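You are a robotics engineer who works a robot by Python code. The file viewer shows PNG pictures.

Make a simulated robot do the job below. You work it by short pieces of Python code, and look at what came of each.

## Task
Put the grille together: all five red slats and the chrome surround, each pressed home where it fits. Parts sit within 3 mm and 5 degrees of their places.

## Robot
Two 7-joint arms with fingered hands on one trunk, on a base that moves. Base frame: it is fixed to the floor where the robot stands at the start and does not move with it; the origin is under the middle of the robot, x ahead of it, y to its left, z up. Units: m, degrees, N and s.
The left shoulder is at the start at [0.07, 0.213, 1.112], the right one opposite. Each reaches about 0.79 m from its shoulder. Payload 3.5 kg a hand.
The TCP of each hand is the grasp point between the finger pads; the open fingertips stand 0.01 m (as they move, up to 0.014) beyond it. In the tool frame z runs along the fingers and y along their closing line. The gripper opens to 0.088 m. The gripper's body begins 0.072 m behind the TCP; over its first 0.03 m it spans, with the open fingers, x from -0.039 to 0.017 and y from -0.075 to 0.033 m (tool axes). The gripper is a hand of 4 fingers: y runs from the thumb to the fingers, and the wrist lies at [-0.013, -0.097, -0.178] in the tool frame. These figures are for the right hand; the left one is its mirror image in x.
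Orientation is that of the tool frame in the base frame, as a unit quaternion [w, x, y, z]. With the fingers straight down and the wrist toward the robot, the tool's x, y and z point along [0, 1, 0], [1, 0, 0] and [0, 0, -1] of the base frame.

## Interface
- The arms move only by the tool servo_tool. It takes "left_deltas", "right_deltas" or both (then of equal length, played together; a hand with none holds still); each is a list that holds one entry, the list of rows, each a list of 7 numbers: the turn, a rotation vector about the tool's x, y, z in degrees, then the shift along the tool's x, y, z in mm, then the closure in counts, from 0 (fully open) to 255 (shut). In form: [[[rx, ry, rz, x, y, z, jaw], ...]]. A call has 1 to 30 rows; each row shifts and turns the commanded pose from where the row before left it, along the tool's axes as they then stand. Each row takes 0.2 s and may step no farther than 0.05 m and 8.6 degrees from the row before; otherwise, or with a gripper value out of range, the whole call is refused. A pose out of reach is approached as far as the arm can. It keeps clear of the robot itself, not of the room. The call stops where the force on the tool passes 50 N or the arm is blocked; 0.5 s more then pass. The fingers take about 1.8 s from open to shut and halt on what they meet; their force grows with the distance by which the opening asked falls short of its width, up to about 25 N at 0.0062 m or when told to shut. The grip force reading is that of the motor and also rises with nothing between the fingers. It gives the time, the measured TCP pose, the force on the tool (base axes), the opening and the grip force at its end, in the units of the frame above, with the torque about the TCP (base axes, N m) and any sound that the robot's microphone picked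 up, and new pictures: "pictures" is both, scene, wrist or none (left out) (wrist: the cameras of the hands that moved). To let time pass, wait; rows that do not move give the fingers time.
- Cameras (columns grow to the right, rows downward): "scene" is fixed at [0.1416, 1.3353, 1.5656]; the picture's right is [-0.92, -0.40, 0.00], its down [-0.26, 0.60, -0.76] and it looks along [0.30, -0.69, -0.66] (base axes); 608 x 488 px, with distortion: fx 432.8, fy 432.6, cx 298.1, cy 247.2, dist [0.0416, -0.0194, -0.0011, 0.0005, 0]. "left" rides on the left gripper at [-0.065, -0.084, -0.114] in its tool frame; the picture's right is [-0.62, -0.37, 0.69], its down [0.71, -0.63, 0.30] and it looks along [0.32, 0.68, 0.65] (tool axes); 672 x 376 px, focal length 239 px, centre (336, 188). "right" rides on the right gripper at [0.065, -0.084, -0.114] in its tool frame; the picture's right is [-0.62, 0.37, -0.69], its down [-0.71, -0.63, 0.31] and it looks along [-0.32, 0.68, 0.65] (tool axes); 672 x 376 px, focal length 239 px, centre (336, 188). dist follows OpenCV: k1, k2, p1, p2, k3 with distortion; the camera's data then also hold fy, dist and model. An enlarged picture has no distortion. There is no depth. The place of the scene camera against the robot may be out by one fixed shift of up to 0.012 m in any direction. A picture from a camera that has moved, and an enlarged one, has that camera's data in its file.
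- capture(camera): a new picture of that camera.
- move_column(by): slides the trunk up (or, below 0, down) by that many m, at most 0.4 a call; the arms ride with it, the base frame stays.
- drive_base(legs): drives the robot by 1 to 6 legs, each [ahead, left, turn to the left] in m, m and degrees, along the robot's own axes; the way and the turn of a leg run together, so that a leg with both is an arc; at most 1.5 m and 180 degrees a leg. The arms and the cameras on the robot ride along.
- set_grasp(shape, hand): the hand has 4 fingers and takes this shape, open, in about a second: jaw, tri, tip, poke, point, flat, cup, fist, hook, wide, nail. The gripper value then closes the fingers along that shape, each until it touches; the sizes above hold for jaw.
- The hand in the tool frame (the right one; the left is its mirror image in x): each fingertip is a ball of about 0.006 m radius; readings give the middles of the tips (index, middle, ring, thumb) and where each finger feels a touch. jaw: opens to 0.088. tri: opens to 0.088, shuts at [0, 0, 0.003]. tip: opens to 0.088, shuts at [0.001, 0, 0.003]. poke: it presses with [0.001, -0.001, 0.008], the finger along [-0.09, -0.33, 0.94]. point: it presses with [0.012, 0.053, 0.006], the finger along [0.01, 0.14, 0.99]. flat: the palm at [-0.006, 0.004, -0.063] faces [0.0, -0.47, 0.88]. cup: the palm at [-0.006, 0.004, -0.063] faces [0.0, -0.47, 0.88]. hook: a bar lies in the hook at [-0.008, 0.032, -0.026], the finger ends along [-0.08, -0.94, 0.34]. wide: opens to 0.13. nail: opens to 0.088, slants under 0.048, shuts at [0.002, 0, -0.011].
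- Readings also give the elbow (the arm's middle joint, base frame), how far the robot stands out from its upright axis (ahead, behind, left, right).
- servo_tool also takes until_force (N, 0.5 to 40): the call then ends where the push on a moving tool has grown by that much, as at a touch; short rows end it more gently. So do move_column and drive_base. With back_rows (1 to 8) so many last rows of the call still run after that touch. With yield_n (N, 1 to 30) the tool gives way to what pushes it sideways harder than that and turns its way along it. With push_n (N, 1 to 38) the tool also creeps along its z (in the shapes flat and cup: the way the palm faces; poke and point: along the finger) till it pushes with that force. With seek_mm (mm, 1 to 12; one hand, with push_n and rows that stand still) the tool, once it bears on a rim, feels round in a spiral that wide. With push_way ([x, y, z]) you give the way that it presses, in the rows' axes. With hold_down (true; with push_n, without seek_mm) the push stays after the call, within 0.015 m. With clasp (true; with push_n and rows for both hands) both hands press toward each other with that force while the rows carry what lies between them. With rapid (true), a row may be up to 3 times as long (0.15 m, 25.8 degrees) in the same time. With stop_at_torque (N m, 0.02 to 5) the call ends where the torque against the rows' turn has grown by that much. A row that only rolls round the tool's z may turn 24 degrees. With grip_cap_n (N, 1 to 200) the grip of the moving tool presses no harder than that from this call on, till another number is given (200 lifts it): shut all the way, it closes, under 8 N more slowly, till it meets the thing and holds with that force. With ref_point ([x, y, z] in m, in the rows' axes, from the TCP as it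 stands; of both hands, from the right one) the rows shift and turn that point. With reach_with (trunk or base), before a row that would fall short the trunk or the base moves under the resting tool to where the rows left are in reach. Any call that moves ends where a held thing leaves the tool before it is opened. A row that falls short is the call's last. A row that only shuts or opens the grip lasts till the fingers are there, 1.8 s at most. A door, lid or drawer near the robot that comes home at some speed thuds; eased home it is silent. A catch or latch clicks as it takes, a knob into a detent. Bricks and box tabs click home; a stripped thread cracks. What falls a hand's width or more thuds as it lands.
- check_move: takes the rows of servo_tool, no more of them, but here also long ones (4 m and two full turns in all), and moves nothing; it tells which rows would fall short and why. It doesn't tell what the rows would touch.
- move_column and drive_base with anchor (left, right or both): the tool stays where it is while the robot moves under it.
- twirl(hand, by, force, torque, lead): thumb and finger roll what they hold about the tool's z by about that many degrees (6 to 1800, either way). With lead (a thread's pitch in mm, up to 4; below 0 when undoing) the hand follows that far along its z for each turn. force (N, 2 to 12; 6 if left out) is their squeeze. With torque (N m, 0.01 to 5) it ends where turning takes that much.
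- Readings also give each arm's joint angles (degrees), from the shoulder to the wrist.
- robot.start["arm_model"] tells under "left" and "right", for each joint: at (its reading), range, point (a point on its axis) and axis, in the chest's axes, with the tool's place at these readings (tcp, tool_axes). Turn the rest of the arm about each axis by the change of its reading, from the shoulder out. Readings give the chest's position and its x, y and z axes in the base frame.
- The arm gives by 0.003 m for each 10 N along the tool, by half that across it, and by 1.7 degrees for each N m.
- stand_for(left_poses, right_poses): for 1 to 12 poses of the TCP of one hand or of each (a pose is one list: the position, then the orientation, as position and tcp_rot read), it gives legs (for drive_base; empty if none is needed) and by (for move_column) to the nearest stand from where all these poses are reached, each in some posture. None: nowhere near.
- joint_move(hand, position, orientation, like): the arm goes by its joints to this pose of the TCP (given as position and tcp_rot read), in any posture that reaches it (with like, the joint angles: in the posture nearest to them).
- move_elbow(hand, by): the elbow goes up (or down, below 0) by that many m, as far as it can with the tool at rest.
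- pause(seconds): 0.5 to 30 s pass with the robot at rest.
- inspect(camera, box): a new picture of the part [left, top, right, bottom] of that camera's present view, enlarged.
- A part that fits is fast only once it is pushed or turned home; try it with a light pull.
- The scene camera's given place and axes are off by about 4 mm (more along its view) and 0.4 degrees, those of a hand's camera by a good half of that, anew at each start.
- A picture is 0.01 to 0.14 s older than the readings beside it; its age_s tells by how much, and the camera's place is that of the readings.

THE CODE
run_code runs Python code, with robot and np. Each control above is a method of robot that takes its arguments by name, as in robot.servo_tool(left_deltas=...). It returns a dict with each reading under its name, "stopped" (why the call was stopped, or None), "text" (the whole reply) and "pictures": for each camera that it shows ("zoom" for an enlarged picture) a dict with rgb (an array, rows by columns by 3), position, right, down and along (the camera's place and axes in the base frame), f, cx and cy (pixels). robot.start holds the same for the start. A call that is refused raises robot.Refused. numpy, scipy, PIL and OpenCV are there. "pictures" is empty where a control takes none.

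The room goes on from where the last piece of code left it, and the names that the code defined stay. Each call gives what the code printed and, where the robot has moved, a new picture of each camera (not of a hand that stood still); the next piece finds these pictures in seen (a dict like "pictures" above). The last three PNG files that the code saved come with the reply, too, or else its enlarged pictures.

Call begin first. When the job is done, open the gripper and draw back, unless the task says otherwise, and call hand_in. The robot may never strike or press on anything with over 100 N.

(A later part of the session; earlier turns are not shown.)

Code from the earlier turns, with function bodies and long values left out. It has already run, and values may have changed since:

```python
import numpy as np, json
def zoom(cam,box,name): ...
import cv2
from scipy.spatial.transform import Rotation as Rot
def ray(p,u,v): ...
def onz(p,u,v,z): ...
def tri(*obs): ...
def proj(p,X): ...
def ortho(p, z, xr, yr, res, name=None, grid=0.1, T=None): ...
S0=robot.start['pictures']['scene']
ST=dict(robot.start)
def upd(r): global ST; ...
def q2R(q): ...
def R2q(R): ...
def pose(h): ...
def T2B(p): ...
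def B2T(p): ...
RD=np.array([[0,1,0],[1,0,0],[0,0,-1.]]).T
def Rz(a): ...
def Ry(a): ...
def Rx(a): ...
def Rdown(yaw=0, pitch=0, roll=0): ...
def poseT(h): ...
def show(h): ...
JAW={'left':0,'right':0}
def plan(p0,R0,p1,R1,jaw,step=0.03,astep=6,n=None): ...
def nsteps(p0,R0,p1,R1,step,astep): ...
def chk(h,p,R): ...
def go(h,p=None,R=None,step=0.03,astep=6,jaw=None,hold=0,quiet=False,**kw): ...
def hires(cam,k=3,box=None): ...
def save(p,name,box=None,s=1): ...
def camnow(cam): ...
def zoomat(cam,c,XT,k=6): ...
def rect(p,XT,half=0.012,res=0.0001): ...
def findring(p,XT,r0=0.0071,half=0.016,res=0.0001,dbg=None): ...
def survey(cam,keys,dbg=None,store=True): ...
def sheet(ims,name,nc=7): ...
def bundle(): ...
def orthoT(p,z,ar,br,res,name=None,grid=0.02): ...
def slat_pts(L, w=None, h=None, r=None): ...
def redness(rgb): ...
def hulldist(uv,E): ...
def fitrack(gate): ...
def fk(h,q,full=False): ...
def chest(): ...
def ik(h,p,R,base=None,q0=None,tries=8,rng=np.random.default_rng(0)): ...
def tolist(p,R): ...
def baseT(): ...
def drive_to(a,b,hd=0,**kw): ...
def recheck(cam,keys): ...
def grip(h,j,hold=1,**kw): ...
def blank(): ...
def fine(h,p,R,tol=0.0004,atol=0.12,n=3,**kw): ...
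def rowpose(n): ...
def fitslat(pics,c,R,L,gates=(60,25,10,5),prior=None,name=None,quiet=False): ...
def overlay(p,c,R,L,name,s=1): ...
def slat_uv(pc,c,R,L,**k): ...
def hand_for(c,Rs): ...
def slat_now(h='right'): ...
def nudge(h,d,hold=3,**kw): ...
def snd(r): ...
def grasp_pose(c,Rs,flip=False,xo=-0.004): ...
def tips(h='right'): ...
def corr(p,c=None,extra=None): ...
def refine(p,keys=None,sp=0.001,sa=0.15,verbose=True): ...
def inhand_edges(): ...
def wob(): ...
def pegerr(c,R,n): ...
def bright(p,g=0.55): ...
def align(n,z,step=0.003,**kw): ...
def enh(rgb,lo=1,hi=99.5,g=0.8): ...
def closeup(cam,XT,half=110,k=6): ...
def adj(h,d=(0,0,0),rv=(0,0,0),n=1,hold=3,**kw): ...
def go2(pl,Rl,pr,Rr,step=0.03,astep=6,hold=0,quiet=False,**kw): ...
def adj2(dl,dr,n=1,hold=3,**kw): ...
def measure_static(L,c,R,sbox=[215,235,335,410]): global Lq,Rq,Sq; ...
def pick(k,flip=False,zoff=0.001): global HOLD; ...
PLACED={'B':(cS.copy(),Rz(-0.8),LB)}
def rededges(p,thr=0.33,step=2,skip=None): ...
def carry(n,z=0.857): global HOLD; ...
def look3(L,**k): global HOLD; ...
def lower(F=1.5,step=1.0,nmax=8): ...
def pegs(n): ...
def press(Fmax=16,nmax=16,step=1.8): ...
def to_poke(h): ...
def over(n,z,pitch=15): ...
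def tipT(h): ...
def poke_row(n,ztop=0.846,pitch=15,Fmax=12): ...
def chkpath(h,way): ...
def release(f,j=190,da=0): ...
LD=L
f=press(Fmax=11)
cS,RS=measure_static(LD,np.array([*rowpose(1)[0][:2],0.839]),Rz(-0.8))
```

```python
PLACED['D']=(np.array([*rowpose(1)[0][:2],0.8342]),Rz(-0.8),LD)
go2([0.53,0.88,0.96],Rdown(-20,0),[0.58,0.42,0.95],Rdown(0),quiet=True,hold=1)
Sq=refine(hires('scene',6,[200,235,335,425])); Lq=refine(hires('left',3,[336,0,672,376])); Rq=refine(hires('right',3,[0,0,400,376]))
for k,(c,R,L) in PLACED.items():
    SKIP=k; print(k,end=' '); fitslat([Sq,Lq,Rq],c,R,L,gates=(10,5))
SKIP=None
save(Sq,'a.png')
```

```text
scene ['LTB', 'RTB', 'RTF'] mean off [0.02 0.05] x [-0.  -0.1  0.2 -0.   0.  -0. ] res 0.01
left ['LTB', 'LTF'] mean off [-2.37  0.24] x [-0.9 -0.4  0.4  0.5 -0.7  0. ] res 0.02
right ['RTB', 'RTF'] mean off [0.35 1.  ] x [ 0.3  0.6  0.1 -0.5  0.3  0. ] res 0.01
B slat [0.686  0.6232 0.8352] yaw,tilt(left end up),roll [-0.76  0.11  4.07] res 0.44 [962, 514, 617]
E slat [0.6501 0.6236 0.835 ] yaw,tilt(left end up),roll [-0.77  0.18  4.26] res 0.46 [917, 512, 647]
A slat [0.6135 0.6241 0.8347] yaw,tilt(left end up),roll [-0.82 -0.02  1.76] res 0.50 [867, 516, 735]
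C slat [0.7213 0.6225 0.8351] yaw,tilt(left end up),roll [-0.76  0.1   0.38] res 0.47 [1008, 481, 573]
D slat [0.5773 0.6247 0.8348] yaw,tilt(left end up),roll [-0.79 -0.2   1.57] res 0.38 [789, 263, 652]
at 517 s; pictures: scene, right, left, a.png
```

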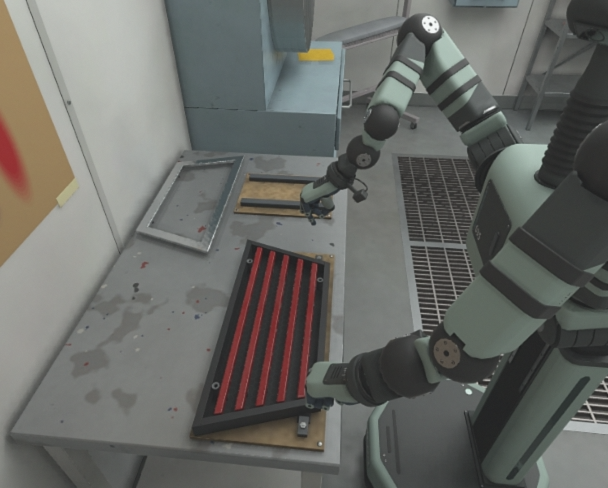

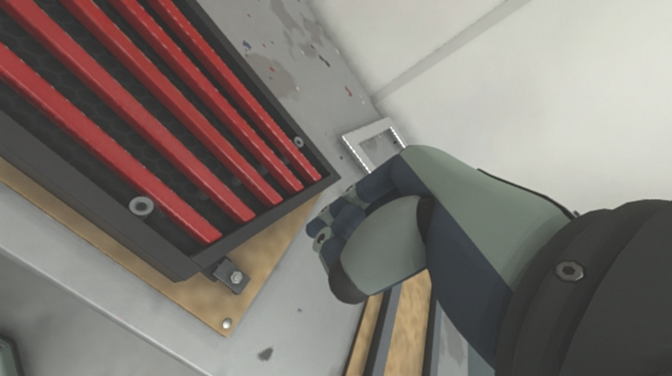

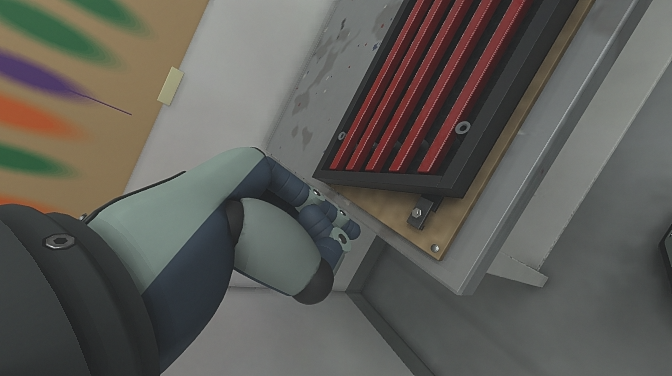

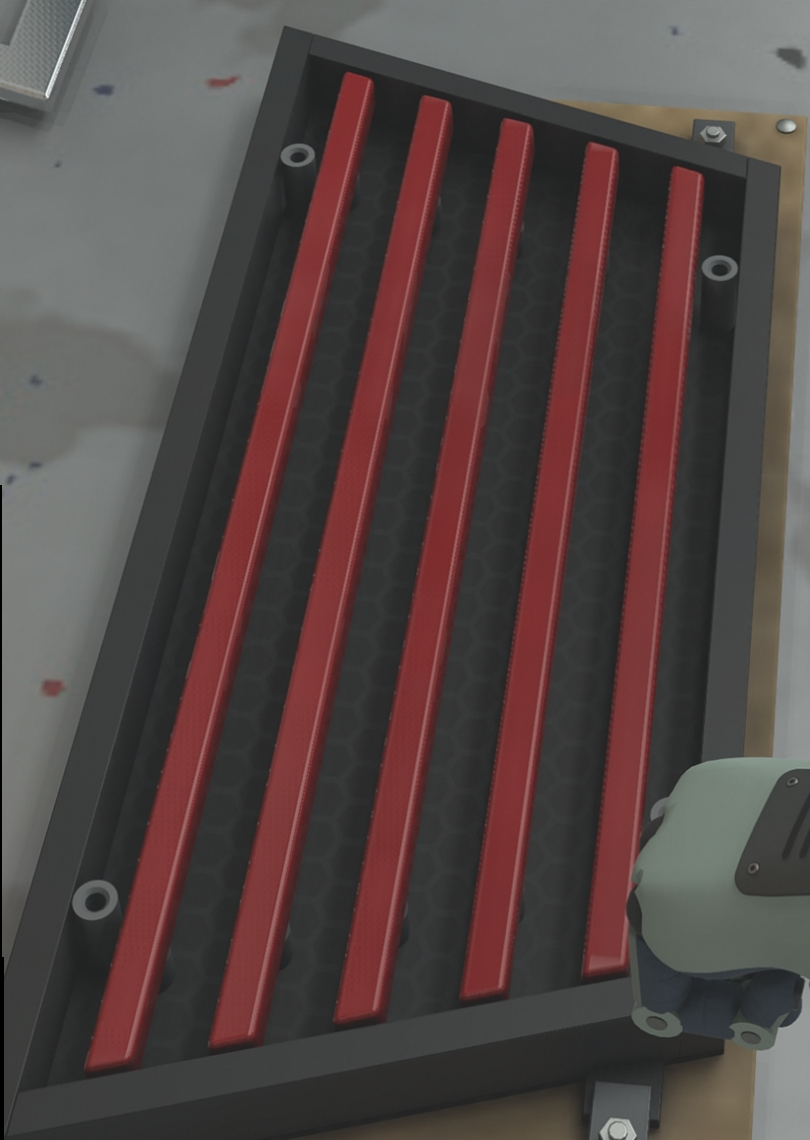

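```python
SC=corr(dict(S0,cam='scene'))
def onb(p,u,v,b):
    o,d=ray(p,u,v); o=B2T(o); d=B2T(d); return o+d*(b-o[1])/d[1]
for nm,uv in dict(plat_front=(337,115),plat_frontlow=(337,155),body_front=(266,110),body_top=(261,0),back=(185,107),drum=(310,50),wall=(184,151)).items(): print(nm,onb(SC,*uv,-0.18))
print('table corners',[B2T(onz(SC,*uv,0.796)) for uv in((10,436),(340,465),(346,159),(184,151))])
go2([0.56,0.80,0.97],Rdown(0,0),[0.60,0.42,0.97],Rdown(0),quiet=True)
drive_to(0.215,0.22)
print(chkpath('left',[([0.84,0.40,0.93],Rdown(0,10))]),chkpath('right',[([0.84,0.0,0.93],Rdown(0,10))]))
show('left');show('right')
```

```text
plat_front [ 0.5376 -0.18    0.9466]
plat_frontlow [ 0.5287 -0.18    0.7972]
body_front [ 0.7784 -0.18    0.9553]
body_top [ 0.7763 -0.18    1.2808]
back [ 1.0581 -0.18    0.9545]
drum [ 0.6325 -0.18    1.1498]
wall [ 1.092  -0.18    0.7864]
table corners [array([1.0954, 0.896 , 0.796 ]), array([0.5045, 0.8987, 0.796 ]), array([ 0.4962, -0.156 ,  0.796 ]), array([ 1.0853, -0.1628,  0.796 ])]
base [ 0.2177  0.2192 -0.5   ] None
every row is in reach every row is in reach
left T [0.6486 0.4376 0.9701] yaw,pitch,roll [-0.02  0.16 -0.03] F [0.8 0.3 0.2] M [0.01 0.02 0.  ] w 0.0 gf 0.0 J [164.6, -10.7, -15.2, 137.8, -18.7, 8.5, -3.5]
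right T [0.6881 0.0556 0.97  ] yaw,pitch,roll [-0.02  0.12  0.23] F [ 0.7 -0.1 -0.9] M [-0.01 -0.01 -0.02] w 0.0 gf 0.1 J [141.5, 33.0, 48.5, 126.6, 55.3, 9.0, -4.0]
at 521 s; pictures: scene, right, left
```

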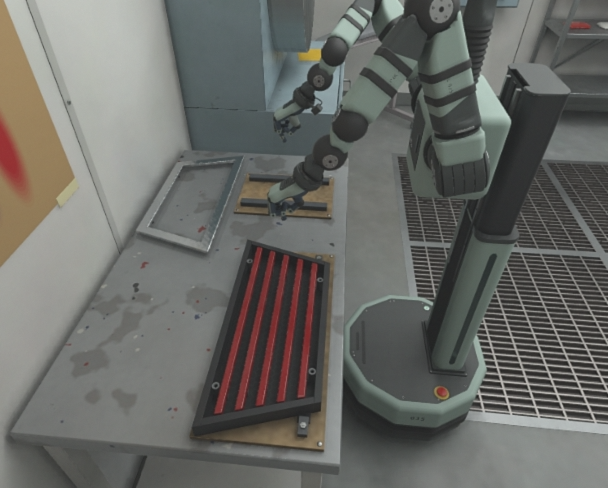

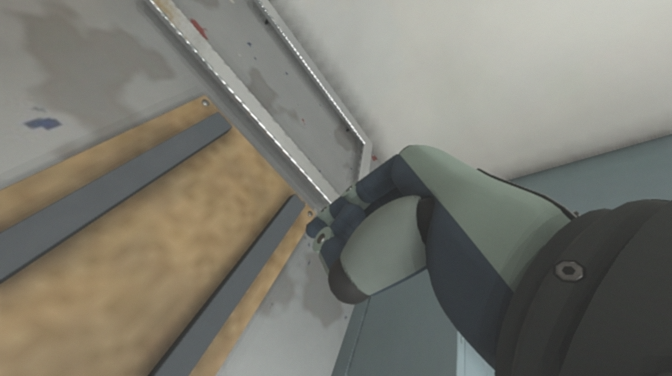

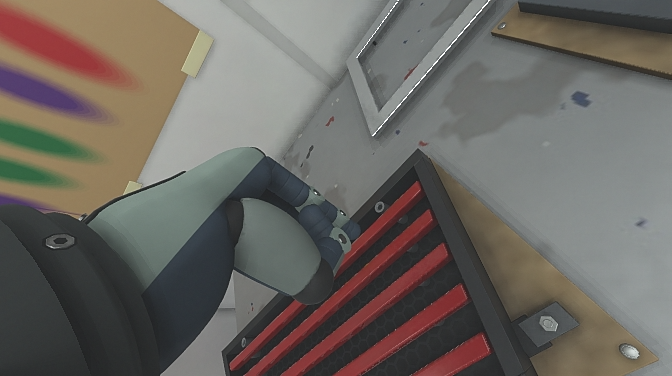

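```python
SU=hires('scene',6,[130,150,250,258])
go2([0.86,0.44,0.98],Rdown(-20,0),[0.86,0.02,0.98],Rdown(10,0),hold=1)
print(B2T(ST['right_elbow']),B2T(ST['left_elbow']))
LU=hires('left',3,[224,0,672,376]); RU=hires('right',3,[0,0,448,376])
orthoT(LU,0.82,[0.80,1.12],[-0.10,0.46],0.0005,'a.png',0.05)
orthoT(RU,0.82,[0.80,1.12],[-0.10,0.46],0.0005,'b.png',0.05)
orthoT(SU,0.82,[0.80,1.12],[-0.10,0.46],0.0005,'c.png',0.05);
```

```text
left T [0.8592 0.4393 0.9794] yaw,pitch,roll [-20.27   0.24  -0.08] F [ 0.7 -0.2  0.1] M [0.   0.   0.04] w 0.0 gf 0.0 J [134.7, 3.0, -13.2, 78.8, -26.0, -19.5, -12.0]
right T [0.859  0.0207 0.9804] yaw,pitch,roll [ 9.99 -0.08 -0.31] F [-0.5 -0.6  0.2] M [-0.01  0.    0.02] w 0.0 gf 0.0 J [127.0, 25.2, 42.6, 78.8, 38.2, -11.7, -40.4]
[ 0.5113 -0.1038  1.2602] [0.5113 0.4542 1.3025]
at 524 s; pictures: scene, right, left, a.png, b.png, c.png
```

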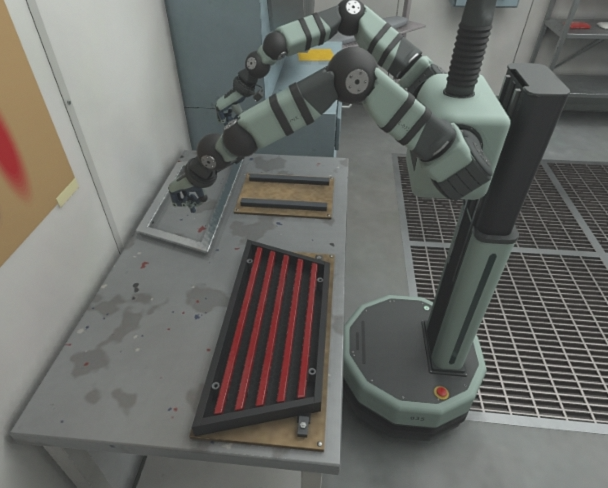

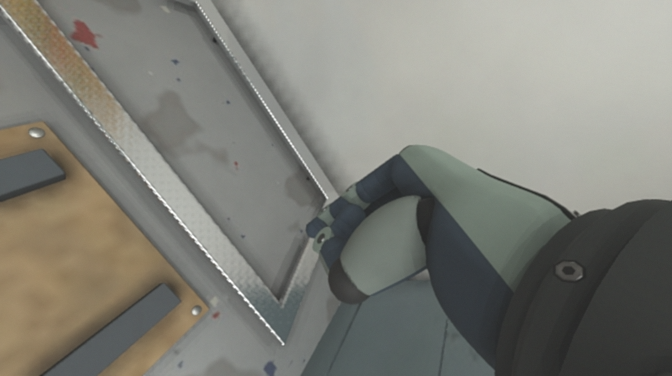

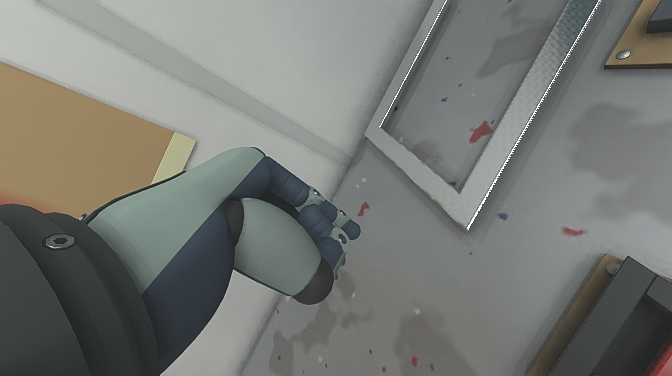

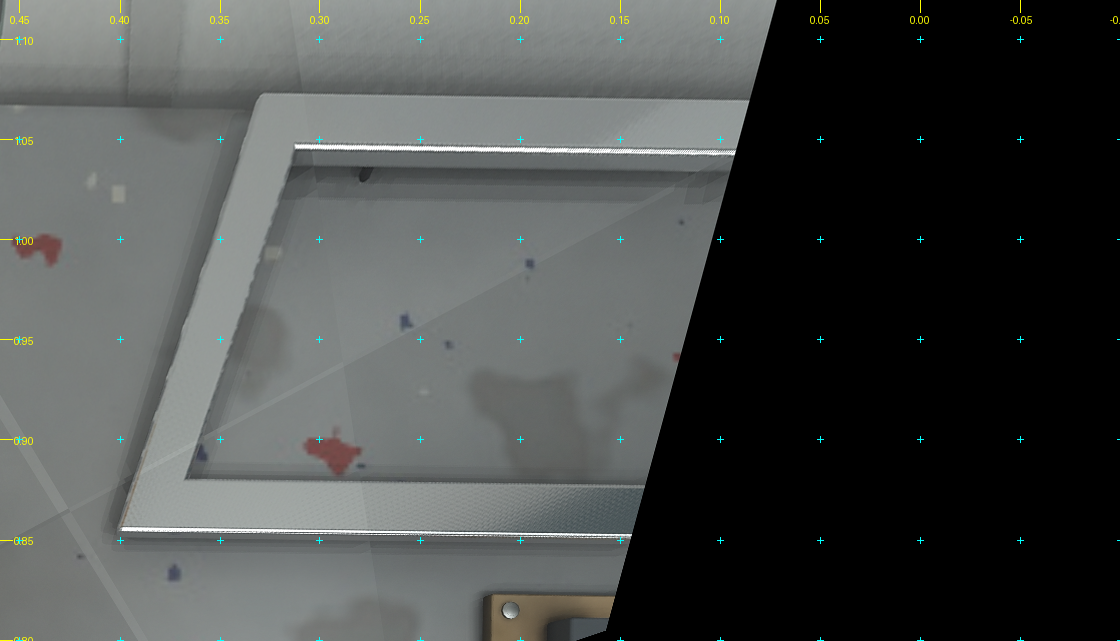

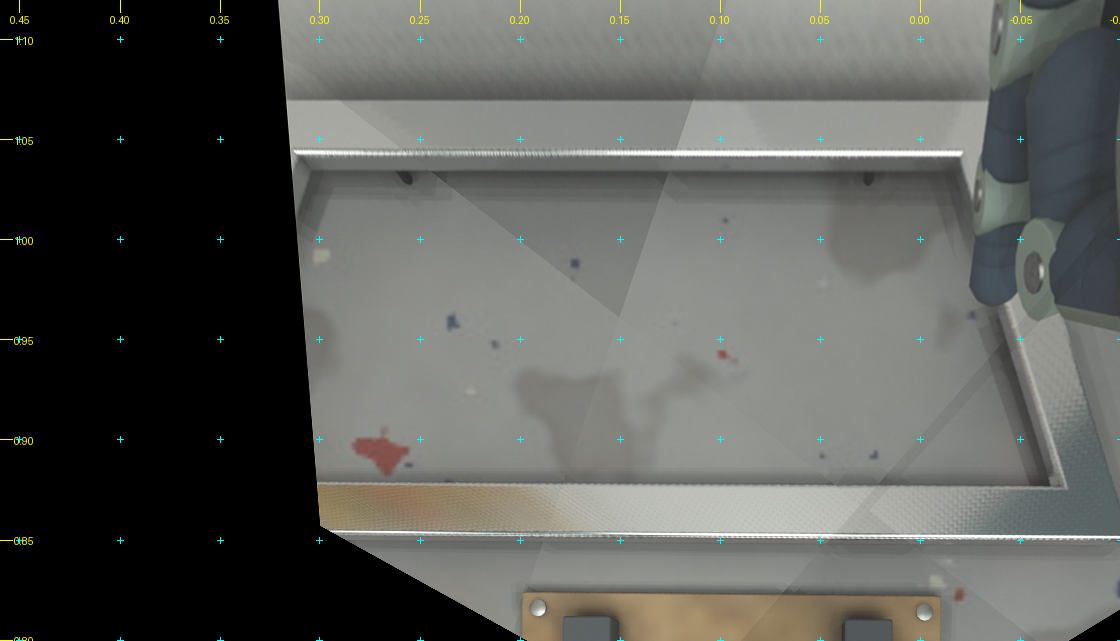

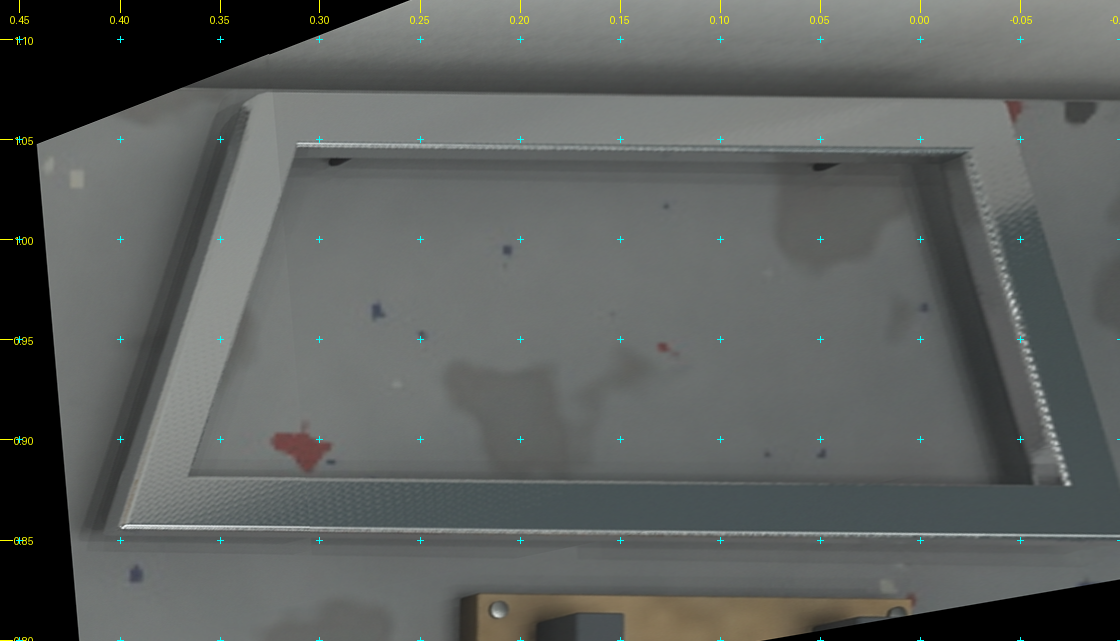

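```python
for h in('left','right'):
    upd(robot.set_grasp(shape='jaw',hand=h)); JAW[h]=0
def grip2(jl,jr=None,hold=1,**kw):
    jr=jl if jr is None else jr; JAW['left']=int(jl); JAW['right']=int(jr)
    r=upd(robot.servo_tool(left_deltas=[[[0,0,0,0,0,0,int(jl)]]*(1+hold)],right_deltas=[[[0,0,0,0,0,0,int(jr)]]*(1+hold)],**kw))
    st2(r); return r
def st2(r):
    for h in('left','right'):
        t=r.get(h+'_touch'); t=None if t is None else [None if x is None else (np.array(x)*1000).round(0).astype(int).tolist() for x in t]
        mf=r.get(h+'_mean force',r[h+'_ft_force'])
        print(' ',h,'w',r[h+'_grip_width'],'gf',r[h+'_grip_force'],'touch',t,'F',B2T(mf).round(1),'M',B2T(r[h+'_moment']).round(2))
    if r['stopped'] or snd(r): print(r['stopped'],snd(r))
grip2(115,hold=0)
# frame: x toward the long bar, y along, origin in the middle of the plate
FR_c=np.array([0.9622,0.1455,0.8157]); FR_R=Rz(179.6)
def fgrasp(c,R,xf,yf,yawrel,dz=0.0):
    Rh=R@Rdown(yawrel); return c+R@np.array([xf,yf,dz])-Rh@np.array([0,-0.001,0.003]),Rh
gl=fgrasp(FR_c,FR_R,0.0958,-0.135,180); gr=fgrasp(FR_c,FR_R,0.0958,0.125,180)
print(gl[0],gr[0])
print(chk('left',*gl).split('\n')[0],chk('right',*gr).split('\n')[0])
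go2(gl[0]+[0,0,0.06],gl[1],gr[0]+[0,0,0.06],gr[1])
go2(gl[0]+[0,0,0.02],gl[1],gr[0]+[0,0,0.02],gr[1],step=0.01,hold=1)
print(B2T(ST['right_elbow']))
```

```text
left w 0.0482 gf 0.1 touch None F [ 0.1 -0.1 -0.1] M [ 0.01 -0.    0.03]
  right w 0.048 gf 0.1 touch None F [-0.1 -0.2 -0.2] M [-0.03  0.02 -0.01]
[0.8683 0.2812 0.8187] [0.8665 0.0212 0.8187]
every row is in reach every row is in reach
left T [0.869  0.2821 0.88  ] yaw,pitch,roll [-0.43 -0.23  0.12] F [-0.  -0.4  0. ] M [ 0.02 -0.01 -0.07] w 0.0484 gf 0.1 J [122.4, -14.2, 8.9, 74.4, 10.3, -10.9, 11.4]
right T [0.865  0.0213 0.8786] yaw,pitch,roll [-0.27  0.02  0.16] F [ 0.4  0.2 -0.3] M [ 0.    0.   -0.01] w 0.0486 gf 0.1 J [114.3, 23.2, 43.2, 78.2, 36.9, 2.4, -31.0]
left T [0.8682 0.2819 0.8371] yaw,pitch,roll [-0.43 -0.23  0.12] F [-0.3  0.2 -0.9] M [ 0.02  0.02 -0.02] w 0.0484 gf 0.1 J [115.9, -13.5, 10.1, 71.8, 12.6, -6.9, 9.6]
right T [0.867  0.0211 0.838 ] yaw,pitch,roll [-0.27  0.02  0.16] F [ 0.1 -0.3 -0.1] M [0.01 0.05 0.02] w 0.0486 gf 0.0 J [109.1, 22.3, 41.9, 76.1, 33.0, 5.1, -31.2]
[ 0.5525 -0.0899  1.1853]
at 532 s; pictures: scene, right, left
```

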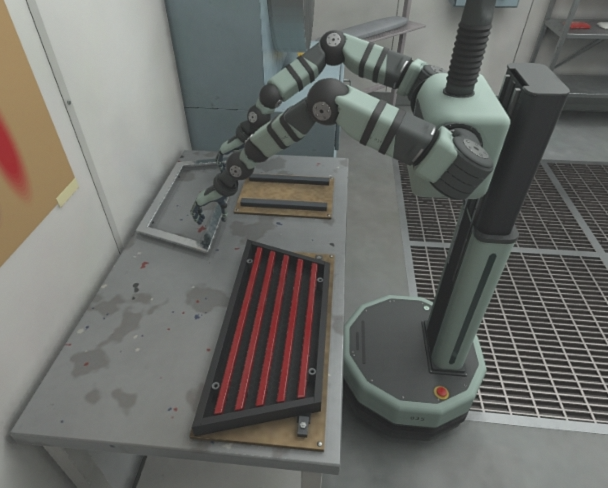

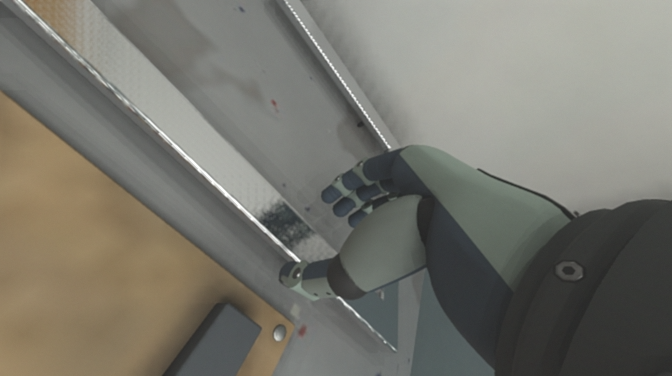

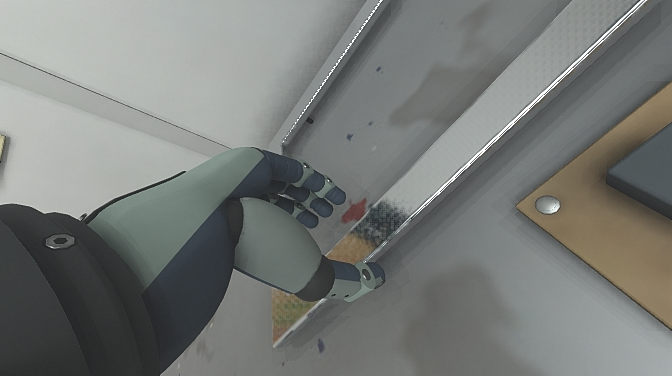

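```python
r=go2(gl[0],gl[1],gr[0],gr[1],step=0.005,hold=2,until_force=5)
assert not r['stopped']
st2(r)
r=grip2(255,hold=3,grip_cap_n=10)
def mv2(d,rv=(0,0,0),about=None,n=None,hold=3,step=0.004,astep=2,quiet=False,**kw):
    # rigid move of both hands: turn rv (deg, table axes) about a point, then shift d (m)
    l0=poseT('left'); r0=poseT('right'); d=np.array(d,float); rv=np.radians(rv)
    about=(l0[0]+r0[0])/2 if about is None else np.array(about,float)
    if n is None: n=max(1,int(np.ceil(np.linalg.norm(d)/step-1e-9)),int(np.ceil(np.degrees(np.linalg.norm(rv))/astep-1e-9)))
    rows={}
    for h,(p,R) in(('left',l0),('right',r0)):
        out=[];pp,RR=p,R
        for i in range(1,n+1):
            Q=Rot.from_rotvec(rv*i/n).as_matrix(); p1=about+Q@(p-about)+d*i/n; R1=Q@R
            out+=plan(pp,RR,p1,R1,JAW[h],n=1); pp,RR=p1,R1
        rows[h]=out+[[0,0,0,0,0,0,JAW[h]]]*hold
    if kw.pop('check',False):
        return robot.check_move(left_deltas=[rows['left'][:30]],right_deltas=[rows['right'][:30]])['text'].split('\n')[0:2]
    for i in range(0,len(rows['left']),30):
        r=upd(robot.servo_tool(left_deltas=[rows['left'][i:i+30]],right_deltas=[rows['right'][i:i+30]],**kw))
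        if r['stopped']: break
    if not quiet: print('L',poseT('left')[0],'R',poseT('right')[0]); st2(r)
    short=[l for l in r['text'].split('\n') if 'out of reach' in l]
    if short: print(short)
    return r
r=mv2([0,0,0.008],step=0.002,hold=6)
zoom('scene',[130,150,250,258],'a.png');
```

```text
left T [0.8685 0.2809 0.8181] yaw,pitch,roll [-0.27 -0.02 -0.16] F [-0.5 -0.3  0.8] M [0.01 0.02 0.01] w 0.0484 gf 0.1 J [113.2, -13.7, 9.8, 70.6, 12.8, -5.2, 10.0]
right T [0.8665 0.0219 0.8192] yaw,pitch,roll [-0.59 -0.    0.  ] F [0.6 0.1 0.5] M [ 0.    0.   -0.02] w 0.0486 gf 0.1 J [106.7, 21.5, 41.2, 75.0, 31.7, 6.4, -31.0]
  left w 0.0484 gf 0.1 touch None F [0.1 0.2 0.2] M [0.01 0.02 0.01]
  right w 0.0486 gf 0.1 touch None F [ 0.2 -0.2 -0.2] M [ 0.    0.   -0.02]
  left w 0.0217 gf 9.7 touch [[-6, 12, 4], [9, 11, 3], [23, 10, 1], [0, -16, 3]] F [-0.1 -0.   0.2] M [-0.01  0.   -0.02]
  right w 0.0217 gf 9.5 touch [[5, 12, 3], [-9, 13, 3], [-24, 13, 1], [0, -15, 4]] F [-0.2 -0.1  0.1] M [ 0.   -0.02  0.04]
L [0.8692 0.2814 0.827 ] R [0.8675 0.0218 0.8273]
  left w 0.0218 gf 10.4 touch [[-5, 10, 4], [9, 11, 2], [23, 10, 0], [0, -17, 4]] F [ 0.   0.3 -0.8] M [-0.04  0.04  0.02]
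  right w 0.0222 gf 9.8 touch [[5, 12, 4], [-8, 12, 2], [-24, 11, 0], [0, -16, 3]] F [-0.4 -0.4 -1.1] M [0.01 0.06 0.08]
at 538 s; pictures: scene, right, left, a.png
```

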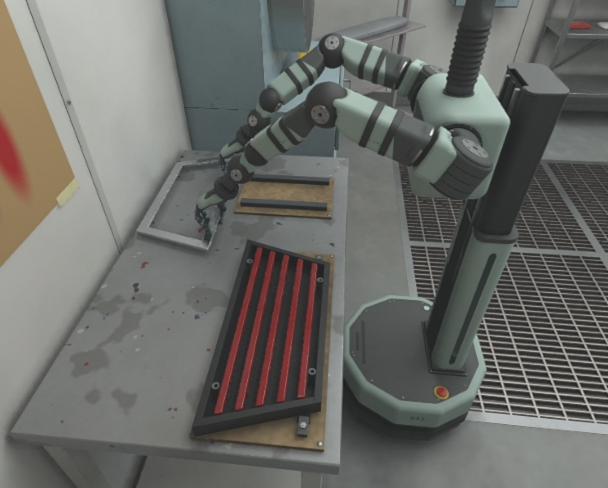

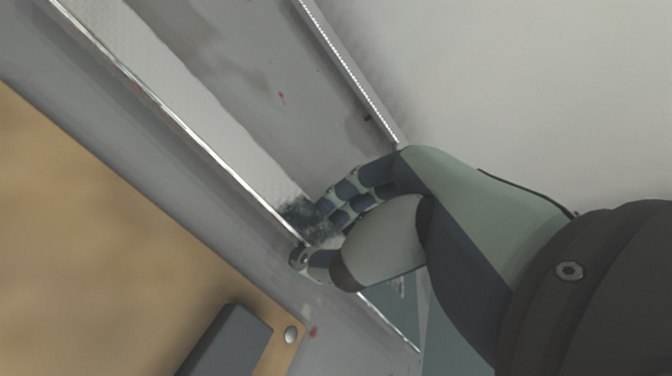

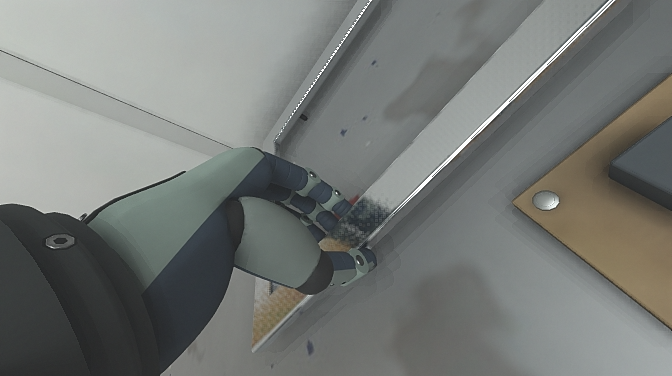

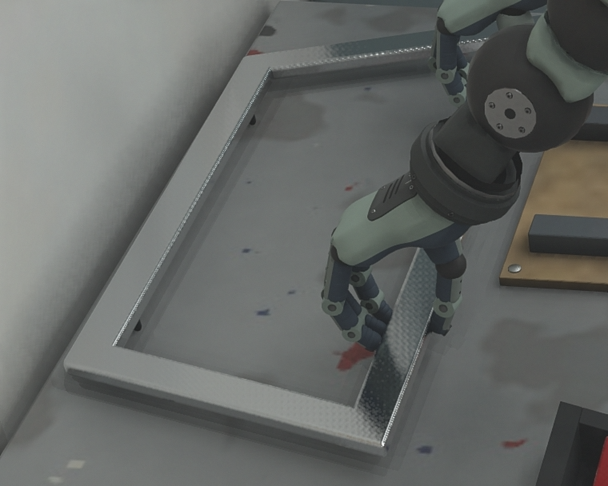

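```python
r=mv2([0,0,0],rv=(0,2.5,0),n=2,hold=1,quiet=True)
r=mv2([0,0,0],rv=(0,9.5,0),about=[1.0507,0.145,0.797],n=8,hold=3)
r=mv2([-0.04,-0.035,0],step=0.005,hold=3,until_force=5)
zoom('scene',[130,130,300,270],'a.png');
```

```text
L [0.8774 0.281  0.8573] R [0.8731 0.0215 0.8578]
  left w 0.022 gf 10.8 touch [[-4, 11, 4], [10, 11, 3], [23, 11, 0], [-1, -16, 2]] F [0.3 1.  0.1] M [ 0.    0.01 -0.03]
  right w 0.0226 gf 9.7 touch [[5, 12, 3], [-8, 12, 3], [-22, 12, 0], [0, -16, 3]] F [-0.1 -0.9 -0.8] M [ 0.05 -0.02  0.06]
L [0.837  0.2458 0.8574] R [ 0.8349 -0.0138  0.8559]
  left w 0.022 gf 10.2 touch [[-5, 10, 4], [10, 11, 3], [23, 11, -1], [0, -17, 2]] F [-0.1  0.7 -0. ] M [ 0.01 -0.01 -0.02]
  right w 0.0225 gf 10.4 touch [[5, 12, 3], [-9, 12, 4], [-23, 12, 0], [1, -16, 2]] F [-0.1 -0.6 -0.9] M [ 0.02 -0.02  0.12]
at 545 s; pictures: scene, right, left, a.png
```

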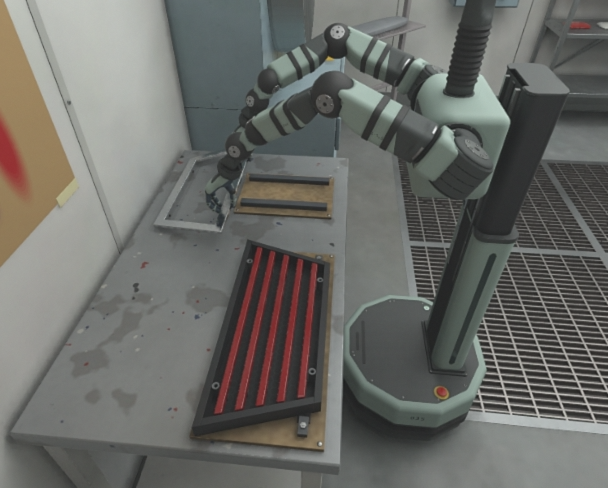

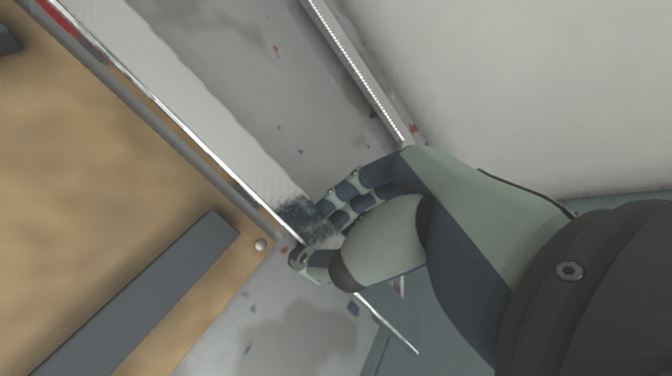

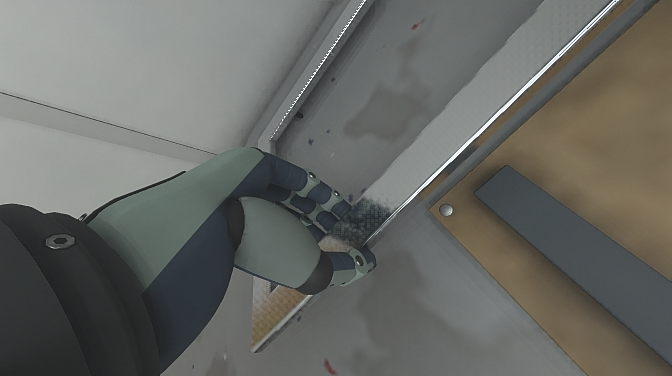

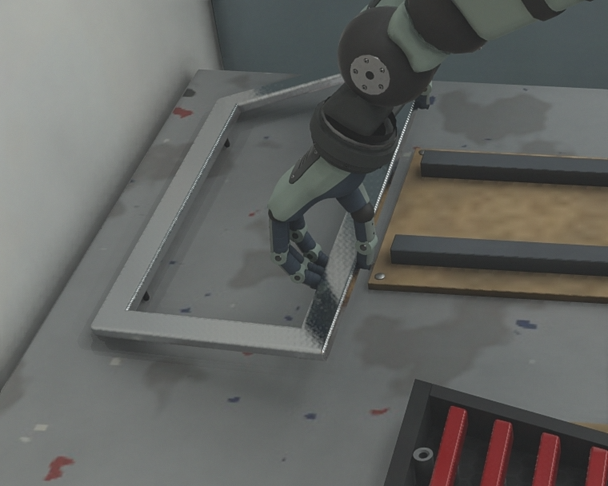

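```python
print(mv2([-0.175,0,0],step=0.01,hold=0,check=True))
r=mv2([-0.175,0,0],step=0.006,hold=1,until_force=5)
assert not r['stopped']
r=mv2([0,0,0],rv=(0,-6.0,0),about=[0.836,0.11,0.797],n=6,hold=3)
zoom('scene',[170,130,350,270],'a.png');
```

```text
['every row is in reach', 'left fingertips at the last pose, as now bent (base frame): [[0.569, 0.437, 0.851], [0.566, 0.452, 0.852], [0.561, 0.464, 0.855], [0.535, 0.431, 0.86]]']
L [0.6623 0.2463 0.8566] R [ 0.6596 -0.0137  0.8576]
  left w 0.0207 gf 9.9 touch [[-5, 11, 4], [10, 11, 3], [23, 11, 0], [0, -17, 3]] F [-0.6 -1.9 -0.2] M [-0.01 -0.04 -0.04]
  right w 0.0206 gf 10.0 touch [[5, 12, 3], [-9, 12, 3], [-23, 12, 0], [0, -17, 2]] F [ 0.2  2.4 -0.9] M [0.03 0.05 0.09]
L [0.6572 0.2465 0.8371] R [ 0.6538 -0.0126  0.8378]
  left w 0.0215 gf 9.9 touch [[-4, 11, 4], [10, 11, 4], [23, 11, 0], [0, -17, 3]] F [-0.3 -1.8  0.1] M [ 0.    0.   -0.08]
  right w 0.0214 gf 10.1 touch [[5, 12, 3], [-8, 12, 3], [-22, 11, 0], [0, -16, 3]] F [ 0.5  1.9 -0.8] M [ 0.01 -0.03  0.02]
at 554 s; pictures: scene, right, left, a.png
```

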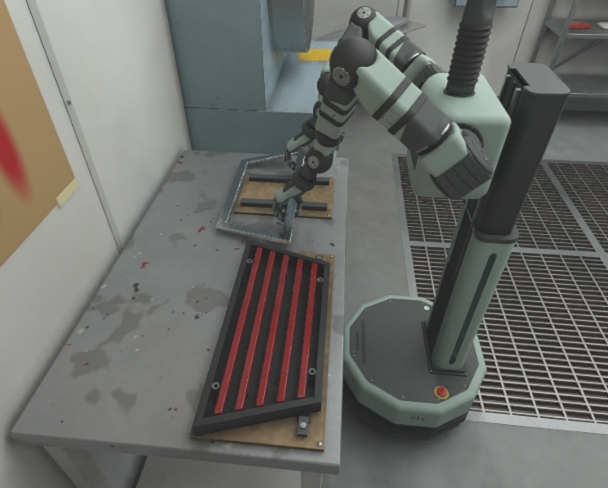

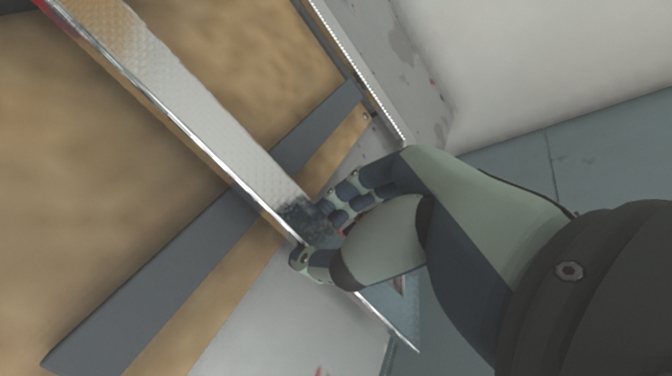

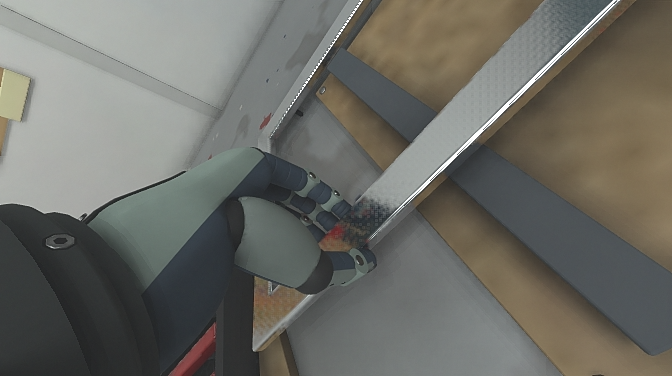

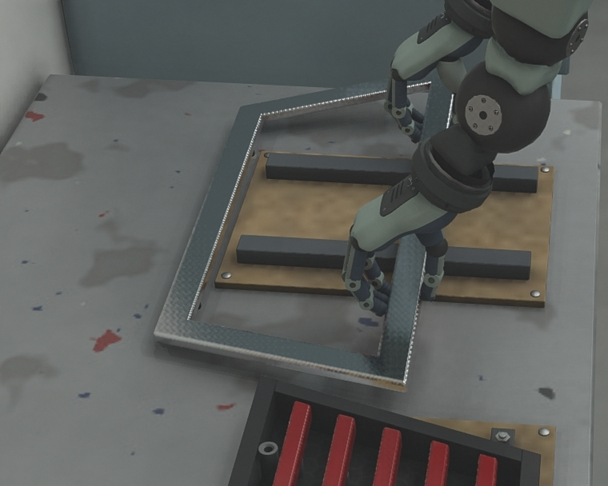

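```python
for i in range(4):
    r=mv2([0,0,0],rv=(0,-0.6,0),about=[0.836,0.11,0.797],n=1,hold=3)
    if r['left_mean force'][2]+r['right_mean force'][2]>0.8: break
r=grip('left',115,hold=1)
p,R=poseT('left'); go('left',p+[0,0,0.06],R,step=0.012)
p,R=poseT('right'); show('right')
# frame pose from the right grip
th=Rot.from_matrix(R@RD.T).as_euler('ZYX',degrees=True)[1]
FR_R=Ry(th)@Rz(179.6); FR_c=p+R@np.array([0,-0.002,0.003])-FR_R@np.array([0.0958,0.1240,0]); print(th,FR_c)
gl=fgrasp(FR_c,FR_R,-0.0958,-0.132,180); print(gl[0],chk('left',*gl).split('\n')[0])
go('left',gl[0]+[0,0,0.07],gl[1],hold=1)
def frame_model(top=True):
    o=np.array([[0.1088,0.254],[0.1088,-0.254],[-0.1088,-0.186],[-0.1088,0.186]]); i=np.array([[0.083,0.2205],[0.083,-0.2205],[-0.083,-0.1675],[-0.083,0.1675]])
    return o,i
FPEG=np.array([[0.0885,0.17215],[0.0885,-0.17215],[-0.0885,-0.12415],[-0.0885,0.12415]])
FT=0.0095
def foverlay(p,c,R,name=None,s=1,g=1):
    pc=corr(p); im=p['rgb'].copy() if g==1 else bright(p,g)['rgb']
    def line(A,B,col):
        P=T2B(np.linspace(A,B,30)@R.T+c); P=P[(P-pc['position'])@pc['along']>0.03]
        if len(P)>1: cv2.polylines(im,[np.round(np.clip(proj(pc,P),-1e4,1e4)*16).astype(np.int32)],False,col,1,cv2.LINE_AA,4)
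    for poly in frame_model():
        for k in range(4): line([*poly[k],FT/2],[*poly[(k+1)%4],FT/2],(0,255,0))
    for q in FPEG: line([*q,-FT/2],[*q,-FT/2-0.014],(255,255,0))
    if name: save(im,name,s=s)
    return im
Lq=hires('left',2,[250,0,672,376]); foverlay(Lq,FR_c,FR_R,'a.png');
```

```text
L [0.6567 0.2454 0.8351] R [ 0.653  -0.0134  0.8358]
  left w 0.0215 gf 10.2 touch [[-5, 11, 3], [10, 11, 2], [24, 11, 0], [-1, -17, 2]] F [ 0.1 -0.9 -0.2] M [-0.02  0.02 -0.02]
  right w 0.0214 gf 9.8 touch [[5, 12, 3], [-8, 12, 2], [-23, 11, 1], [0, -16, 3]] F [ 0.3  1.4 -0.7] M [ 0.02 -0.05 -0.02]
L [0.6568 0.2466 0.8329] R [ 0.6525 -0.0133  0.8355]
  left w 0.0215 gf 9.9 touch [[-5, 10, 4], [10, 11, 3], [24, 11, 0], [0, -17, 4]] F [ 0.3 -1.3 -0.3] M [ 0.01 -0.01 -0.04]
  right w 0.0214 gf 9.8 touch [[5, 13, 3], [-8, 12, 3], [-23, 12, 1], [0, -16, 3]] F [-0.1  1.3 -1.3] M [ 0.02 -0.01  0.03]
L [0.6554 0.2467 0.8334] R [ 0.6529 -0.0141  0.8335]
  left w 0.022 gf 10.1 touch [[-4, 11, 4], [10, 10, 3], [23, 11, 0], [0, -17, 3]] F [ 0.2 -1.5  3.1] M [ 0.02  0.03 -0.02]
  right w 0.0215 gf 9.6 touch [[4, 12, 4], [-8, 12, 3], [-24, 12, 0], [0, -15, 3]] F [0.2 1.2 0.2] M [-0.09 -0.04  0.04]
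left jaw 115 w 0.0479 gf 0.1 tips [[-5.0, 29.9, 2.7], [9.2, 30.1, 3.5], [23.2, 31.1, -0.4], [0.3, -30.7, 2.2]] {'right_touch': [[0.0052, 0.0115, 0.0029], [-0.0088, 0.0118, 0.0029], [-0.0229, 0.0119, -0.0003], [-0.0001, -0.0157, 0.0029]]} None
left T [0.6553 0.2455 0.892 ] yaw,pitch,roll [-0.36 -3.92 -0.46] F [-0.  -0.4 -0.1] M [ 0.    0.01 -0.02] w 0.0479 gf 0.0 J [140.7, -6.5, 40.3, 122.2, 36.4, 8.5, 26.6]
right T [ 0.6531 -0.0142  0.8331] yaw,pitch,roll [-0.5  -4.42  0.02] F [-1.   0.3 -1. ] M [ 0.   -0.02  0.06] w 0.0212 gf 9.7 J [124.8, 46.7, 36.3, 129.2, 44.5, 28.6, -20.4]
4.423422089404488 [0.7472 0.1091 0.8228]
[0.8449 0.2405 0.8183] every row is in reach
left T [0.8447 0.2402 0.889 ] yaw,pitch,roll [-0.24 -4.37  0.36] F [-0.3 -0.1  0.2] M [ 0.02 -0.01  0.02] w 0.0479 gf 0.0 J [120.8, -10.7, 26.7, 71.3, 28.3, -14.7, 2.0]
at 562 s; pictures: scene, right, left, a.png
```

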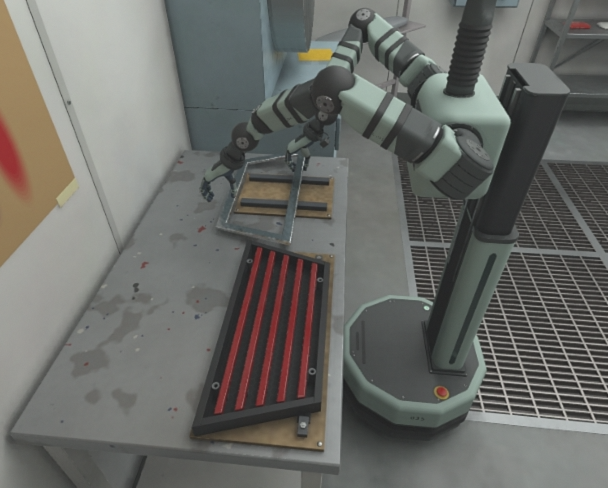

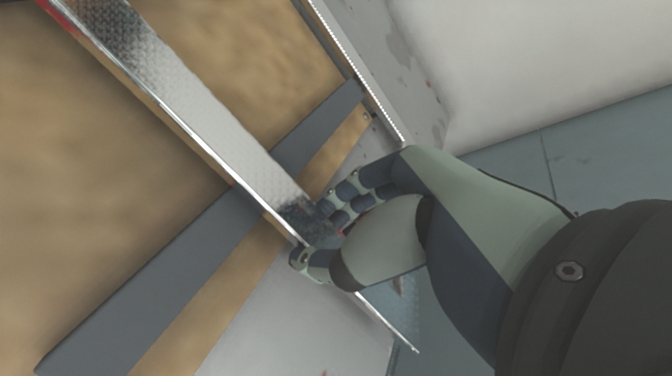

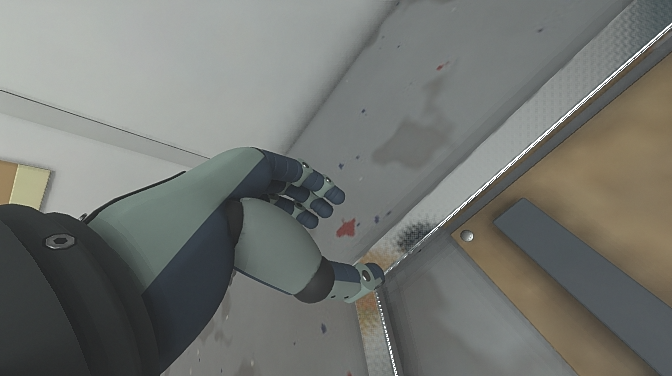

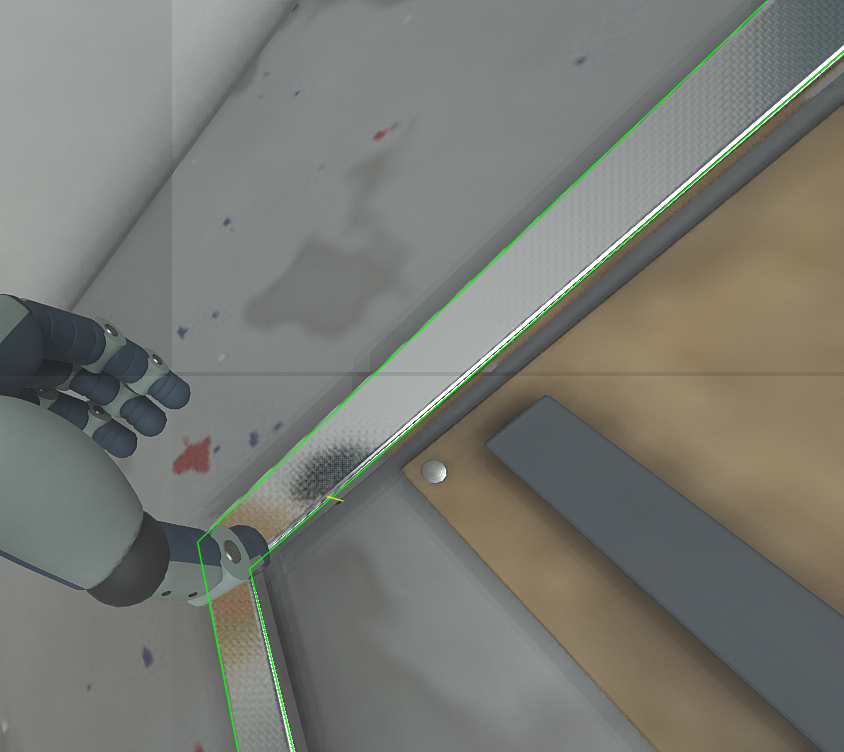

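```python
go('left',gl[0]+[0,0,0.018],gl[1],step=0.01,hold=1,quiet=True)
r=go('left',gl[0],gl[1],step=0.005,hold=2,until_force=5)
assert not r['stopped']
r=grip2(255,hold=3,grip_cap_n=11)
def fhold(c,R):
    global FH
    FH={h:(poseT(h)[1].T@(c-poseT(h)[0]),poseT(h)[1].T@R) for h in('left','right')}
def fnow():
    cs=[];Rs=[]
    for h in('left','right'):
        p,R=poseT(h); cs.append(p+R@FH[h][0]); Rs.append(R@FH[h][1])
    return np.mean(cs,0),Rot.from_matrix(Rs).mean().as_matrix()
fhold(FR_c,FR_R)
r=mv2([0,0,0.03],step=0.004,hold=5)
zoom('scene',[170,110,350,270],'a.png');
```

```text
left T [0.845  0.2425 0.819 ] yaw,pitch,roll [-0.26 -4.54 -0.19] F [ 1.1 -0.1 -0.4] M [-0.01 -0.02  0.  ] w 0.0479 gf 0.0 J [111.4, -11.6, 24.1, 68.0, 26.1, -8.7, 2.4]
  left w 0.0224 gf 10.9 touch [[-5, 11, 5], [10, 12, 2], [23, 12, 1], [0, -16, 2]] F [0.5 0.7 0.1] M [ 0.03 -0.04 -0.04]
  right w 0.0221 gf 11.3 touch [[5, 12, 3], [-10, 11, 4], [-23, 12, 0], [0, -16, 3]] F [-0.4 -0.6 -0.9] M [0.01 0.02 0.04]
L [0.8446 0.2414 0.8489] R [ 0.6522 -0.0149  0.8631]
  left w 0.0225 gf 11.2 touch [[-4, 11, 3], [10, 11, 4], [23, 13, 1], [0, -16, 2]] F [ 1.8  1.8 -0.8] M [-0.02 -0.06 -0.06]
  right w 0.022 gf 10.8 touch [[5, 12, 2], [-9, 12, 2], [-23, 12, 0], [0, -16, 3]] F [-1.4 -2.  -0.9] M [-0.    0.02  0.03]
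at 571 s; pictures: scene, right, left, a.png
```

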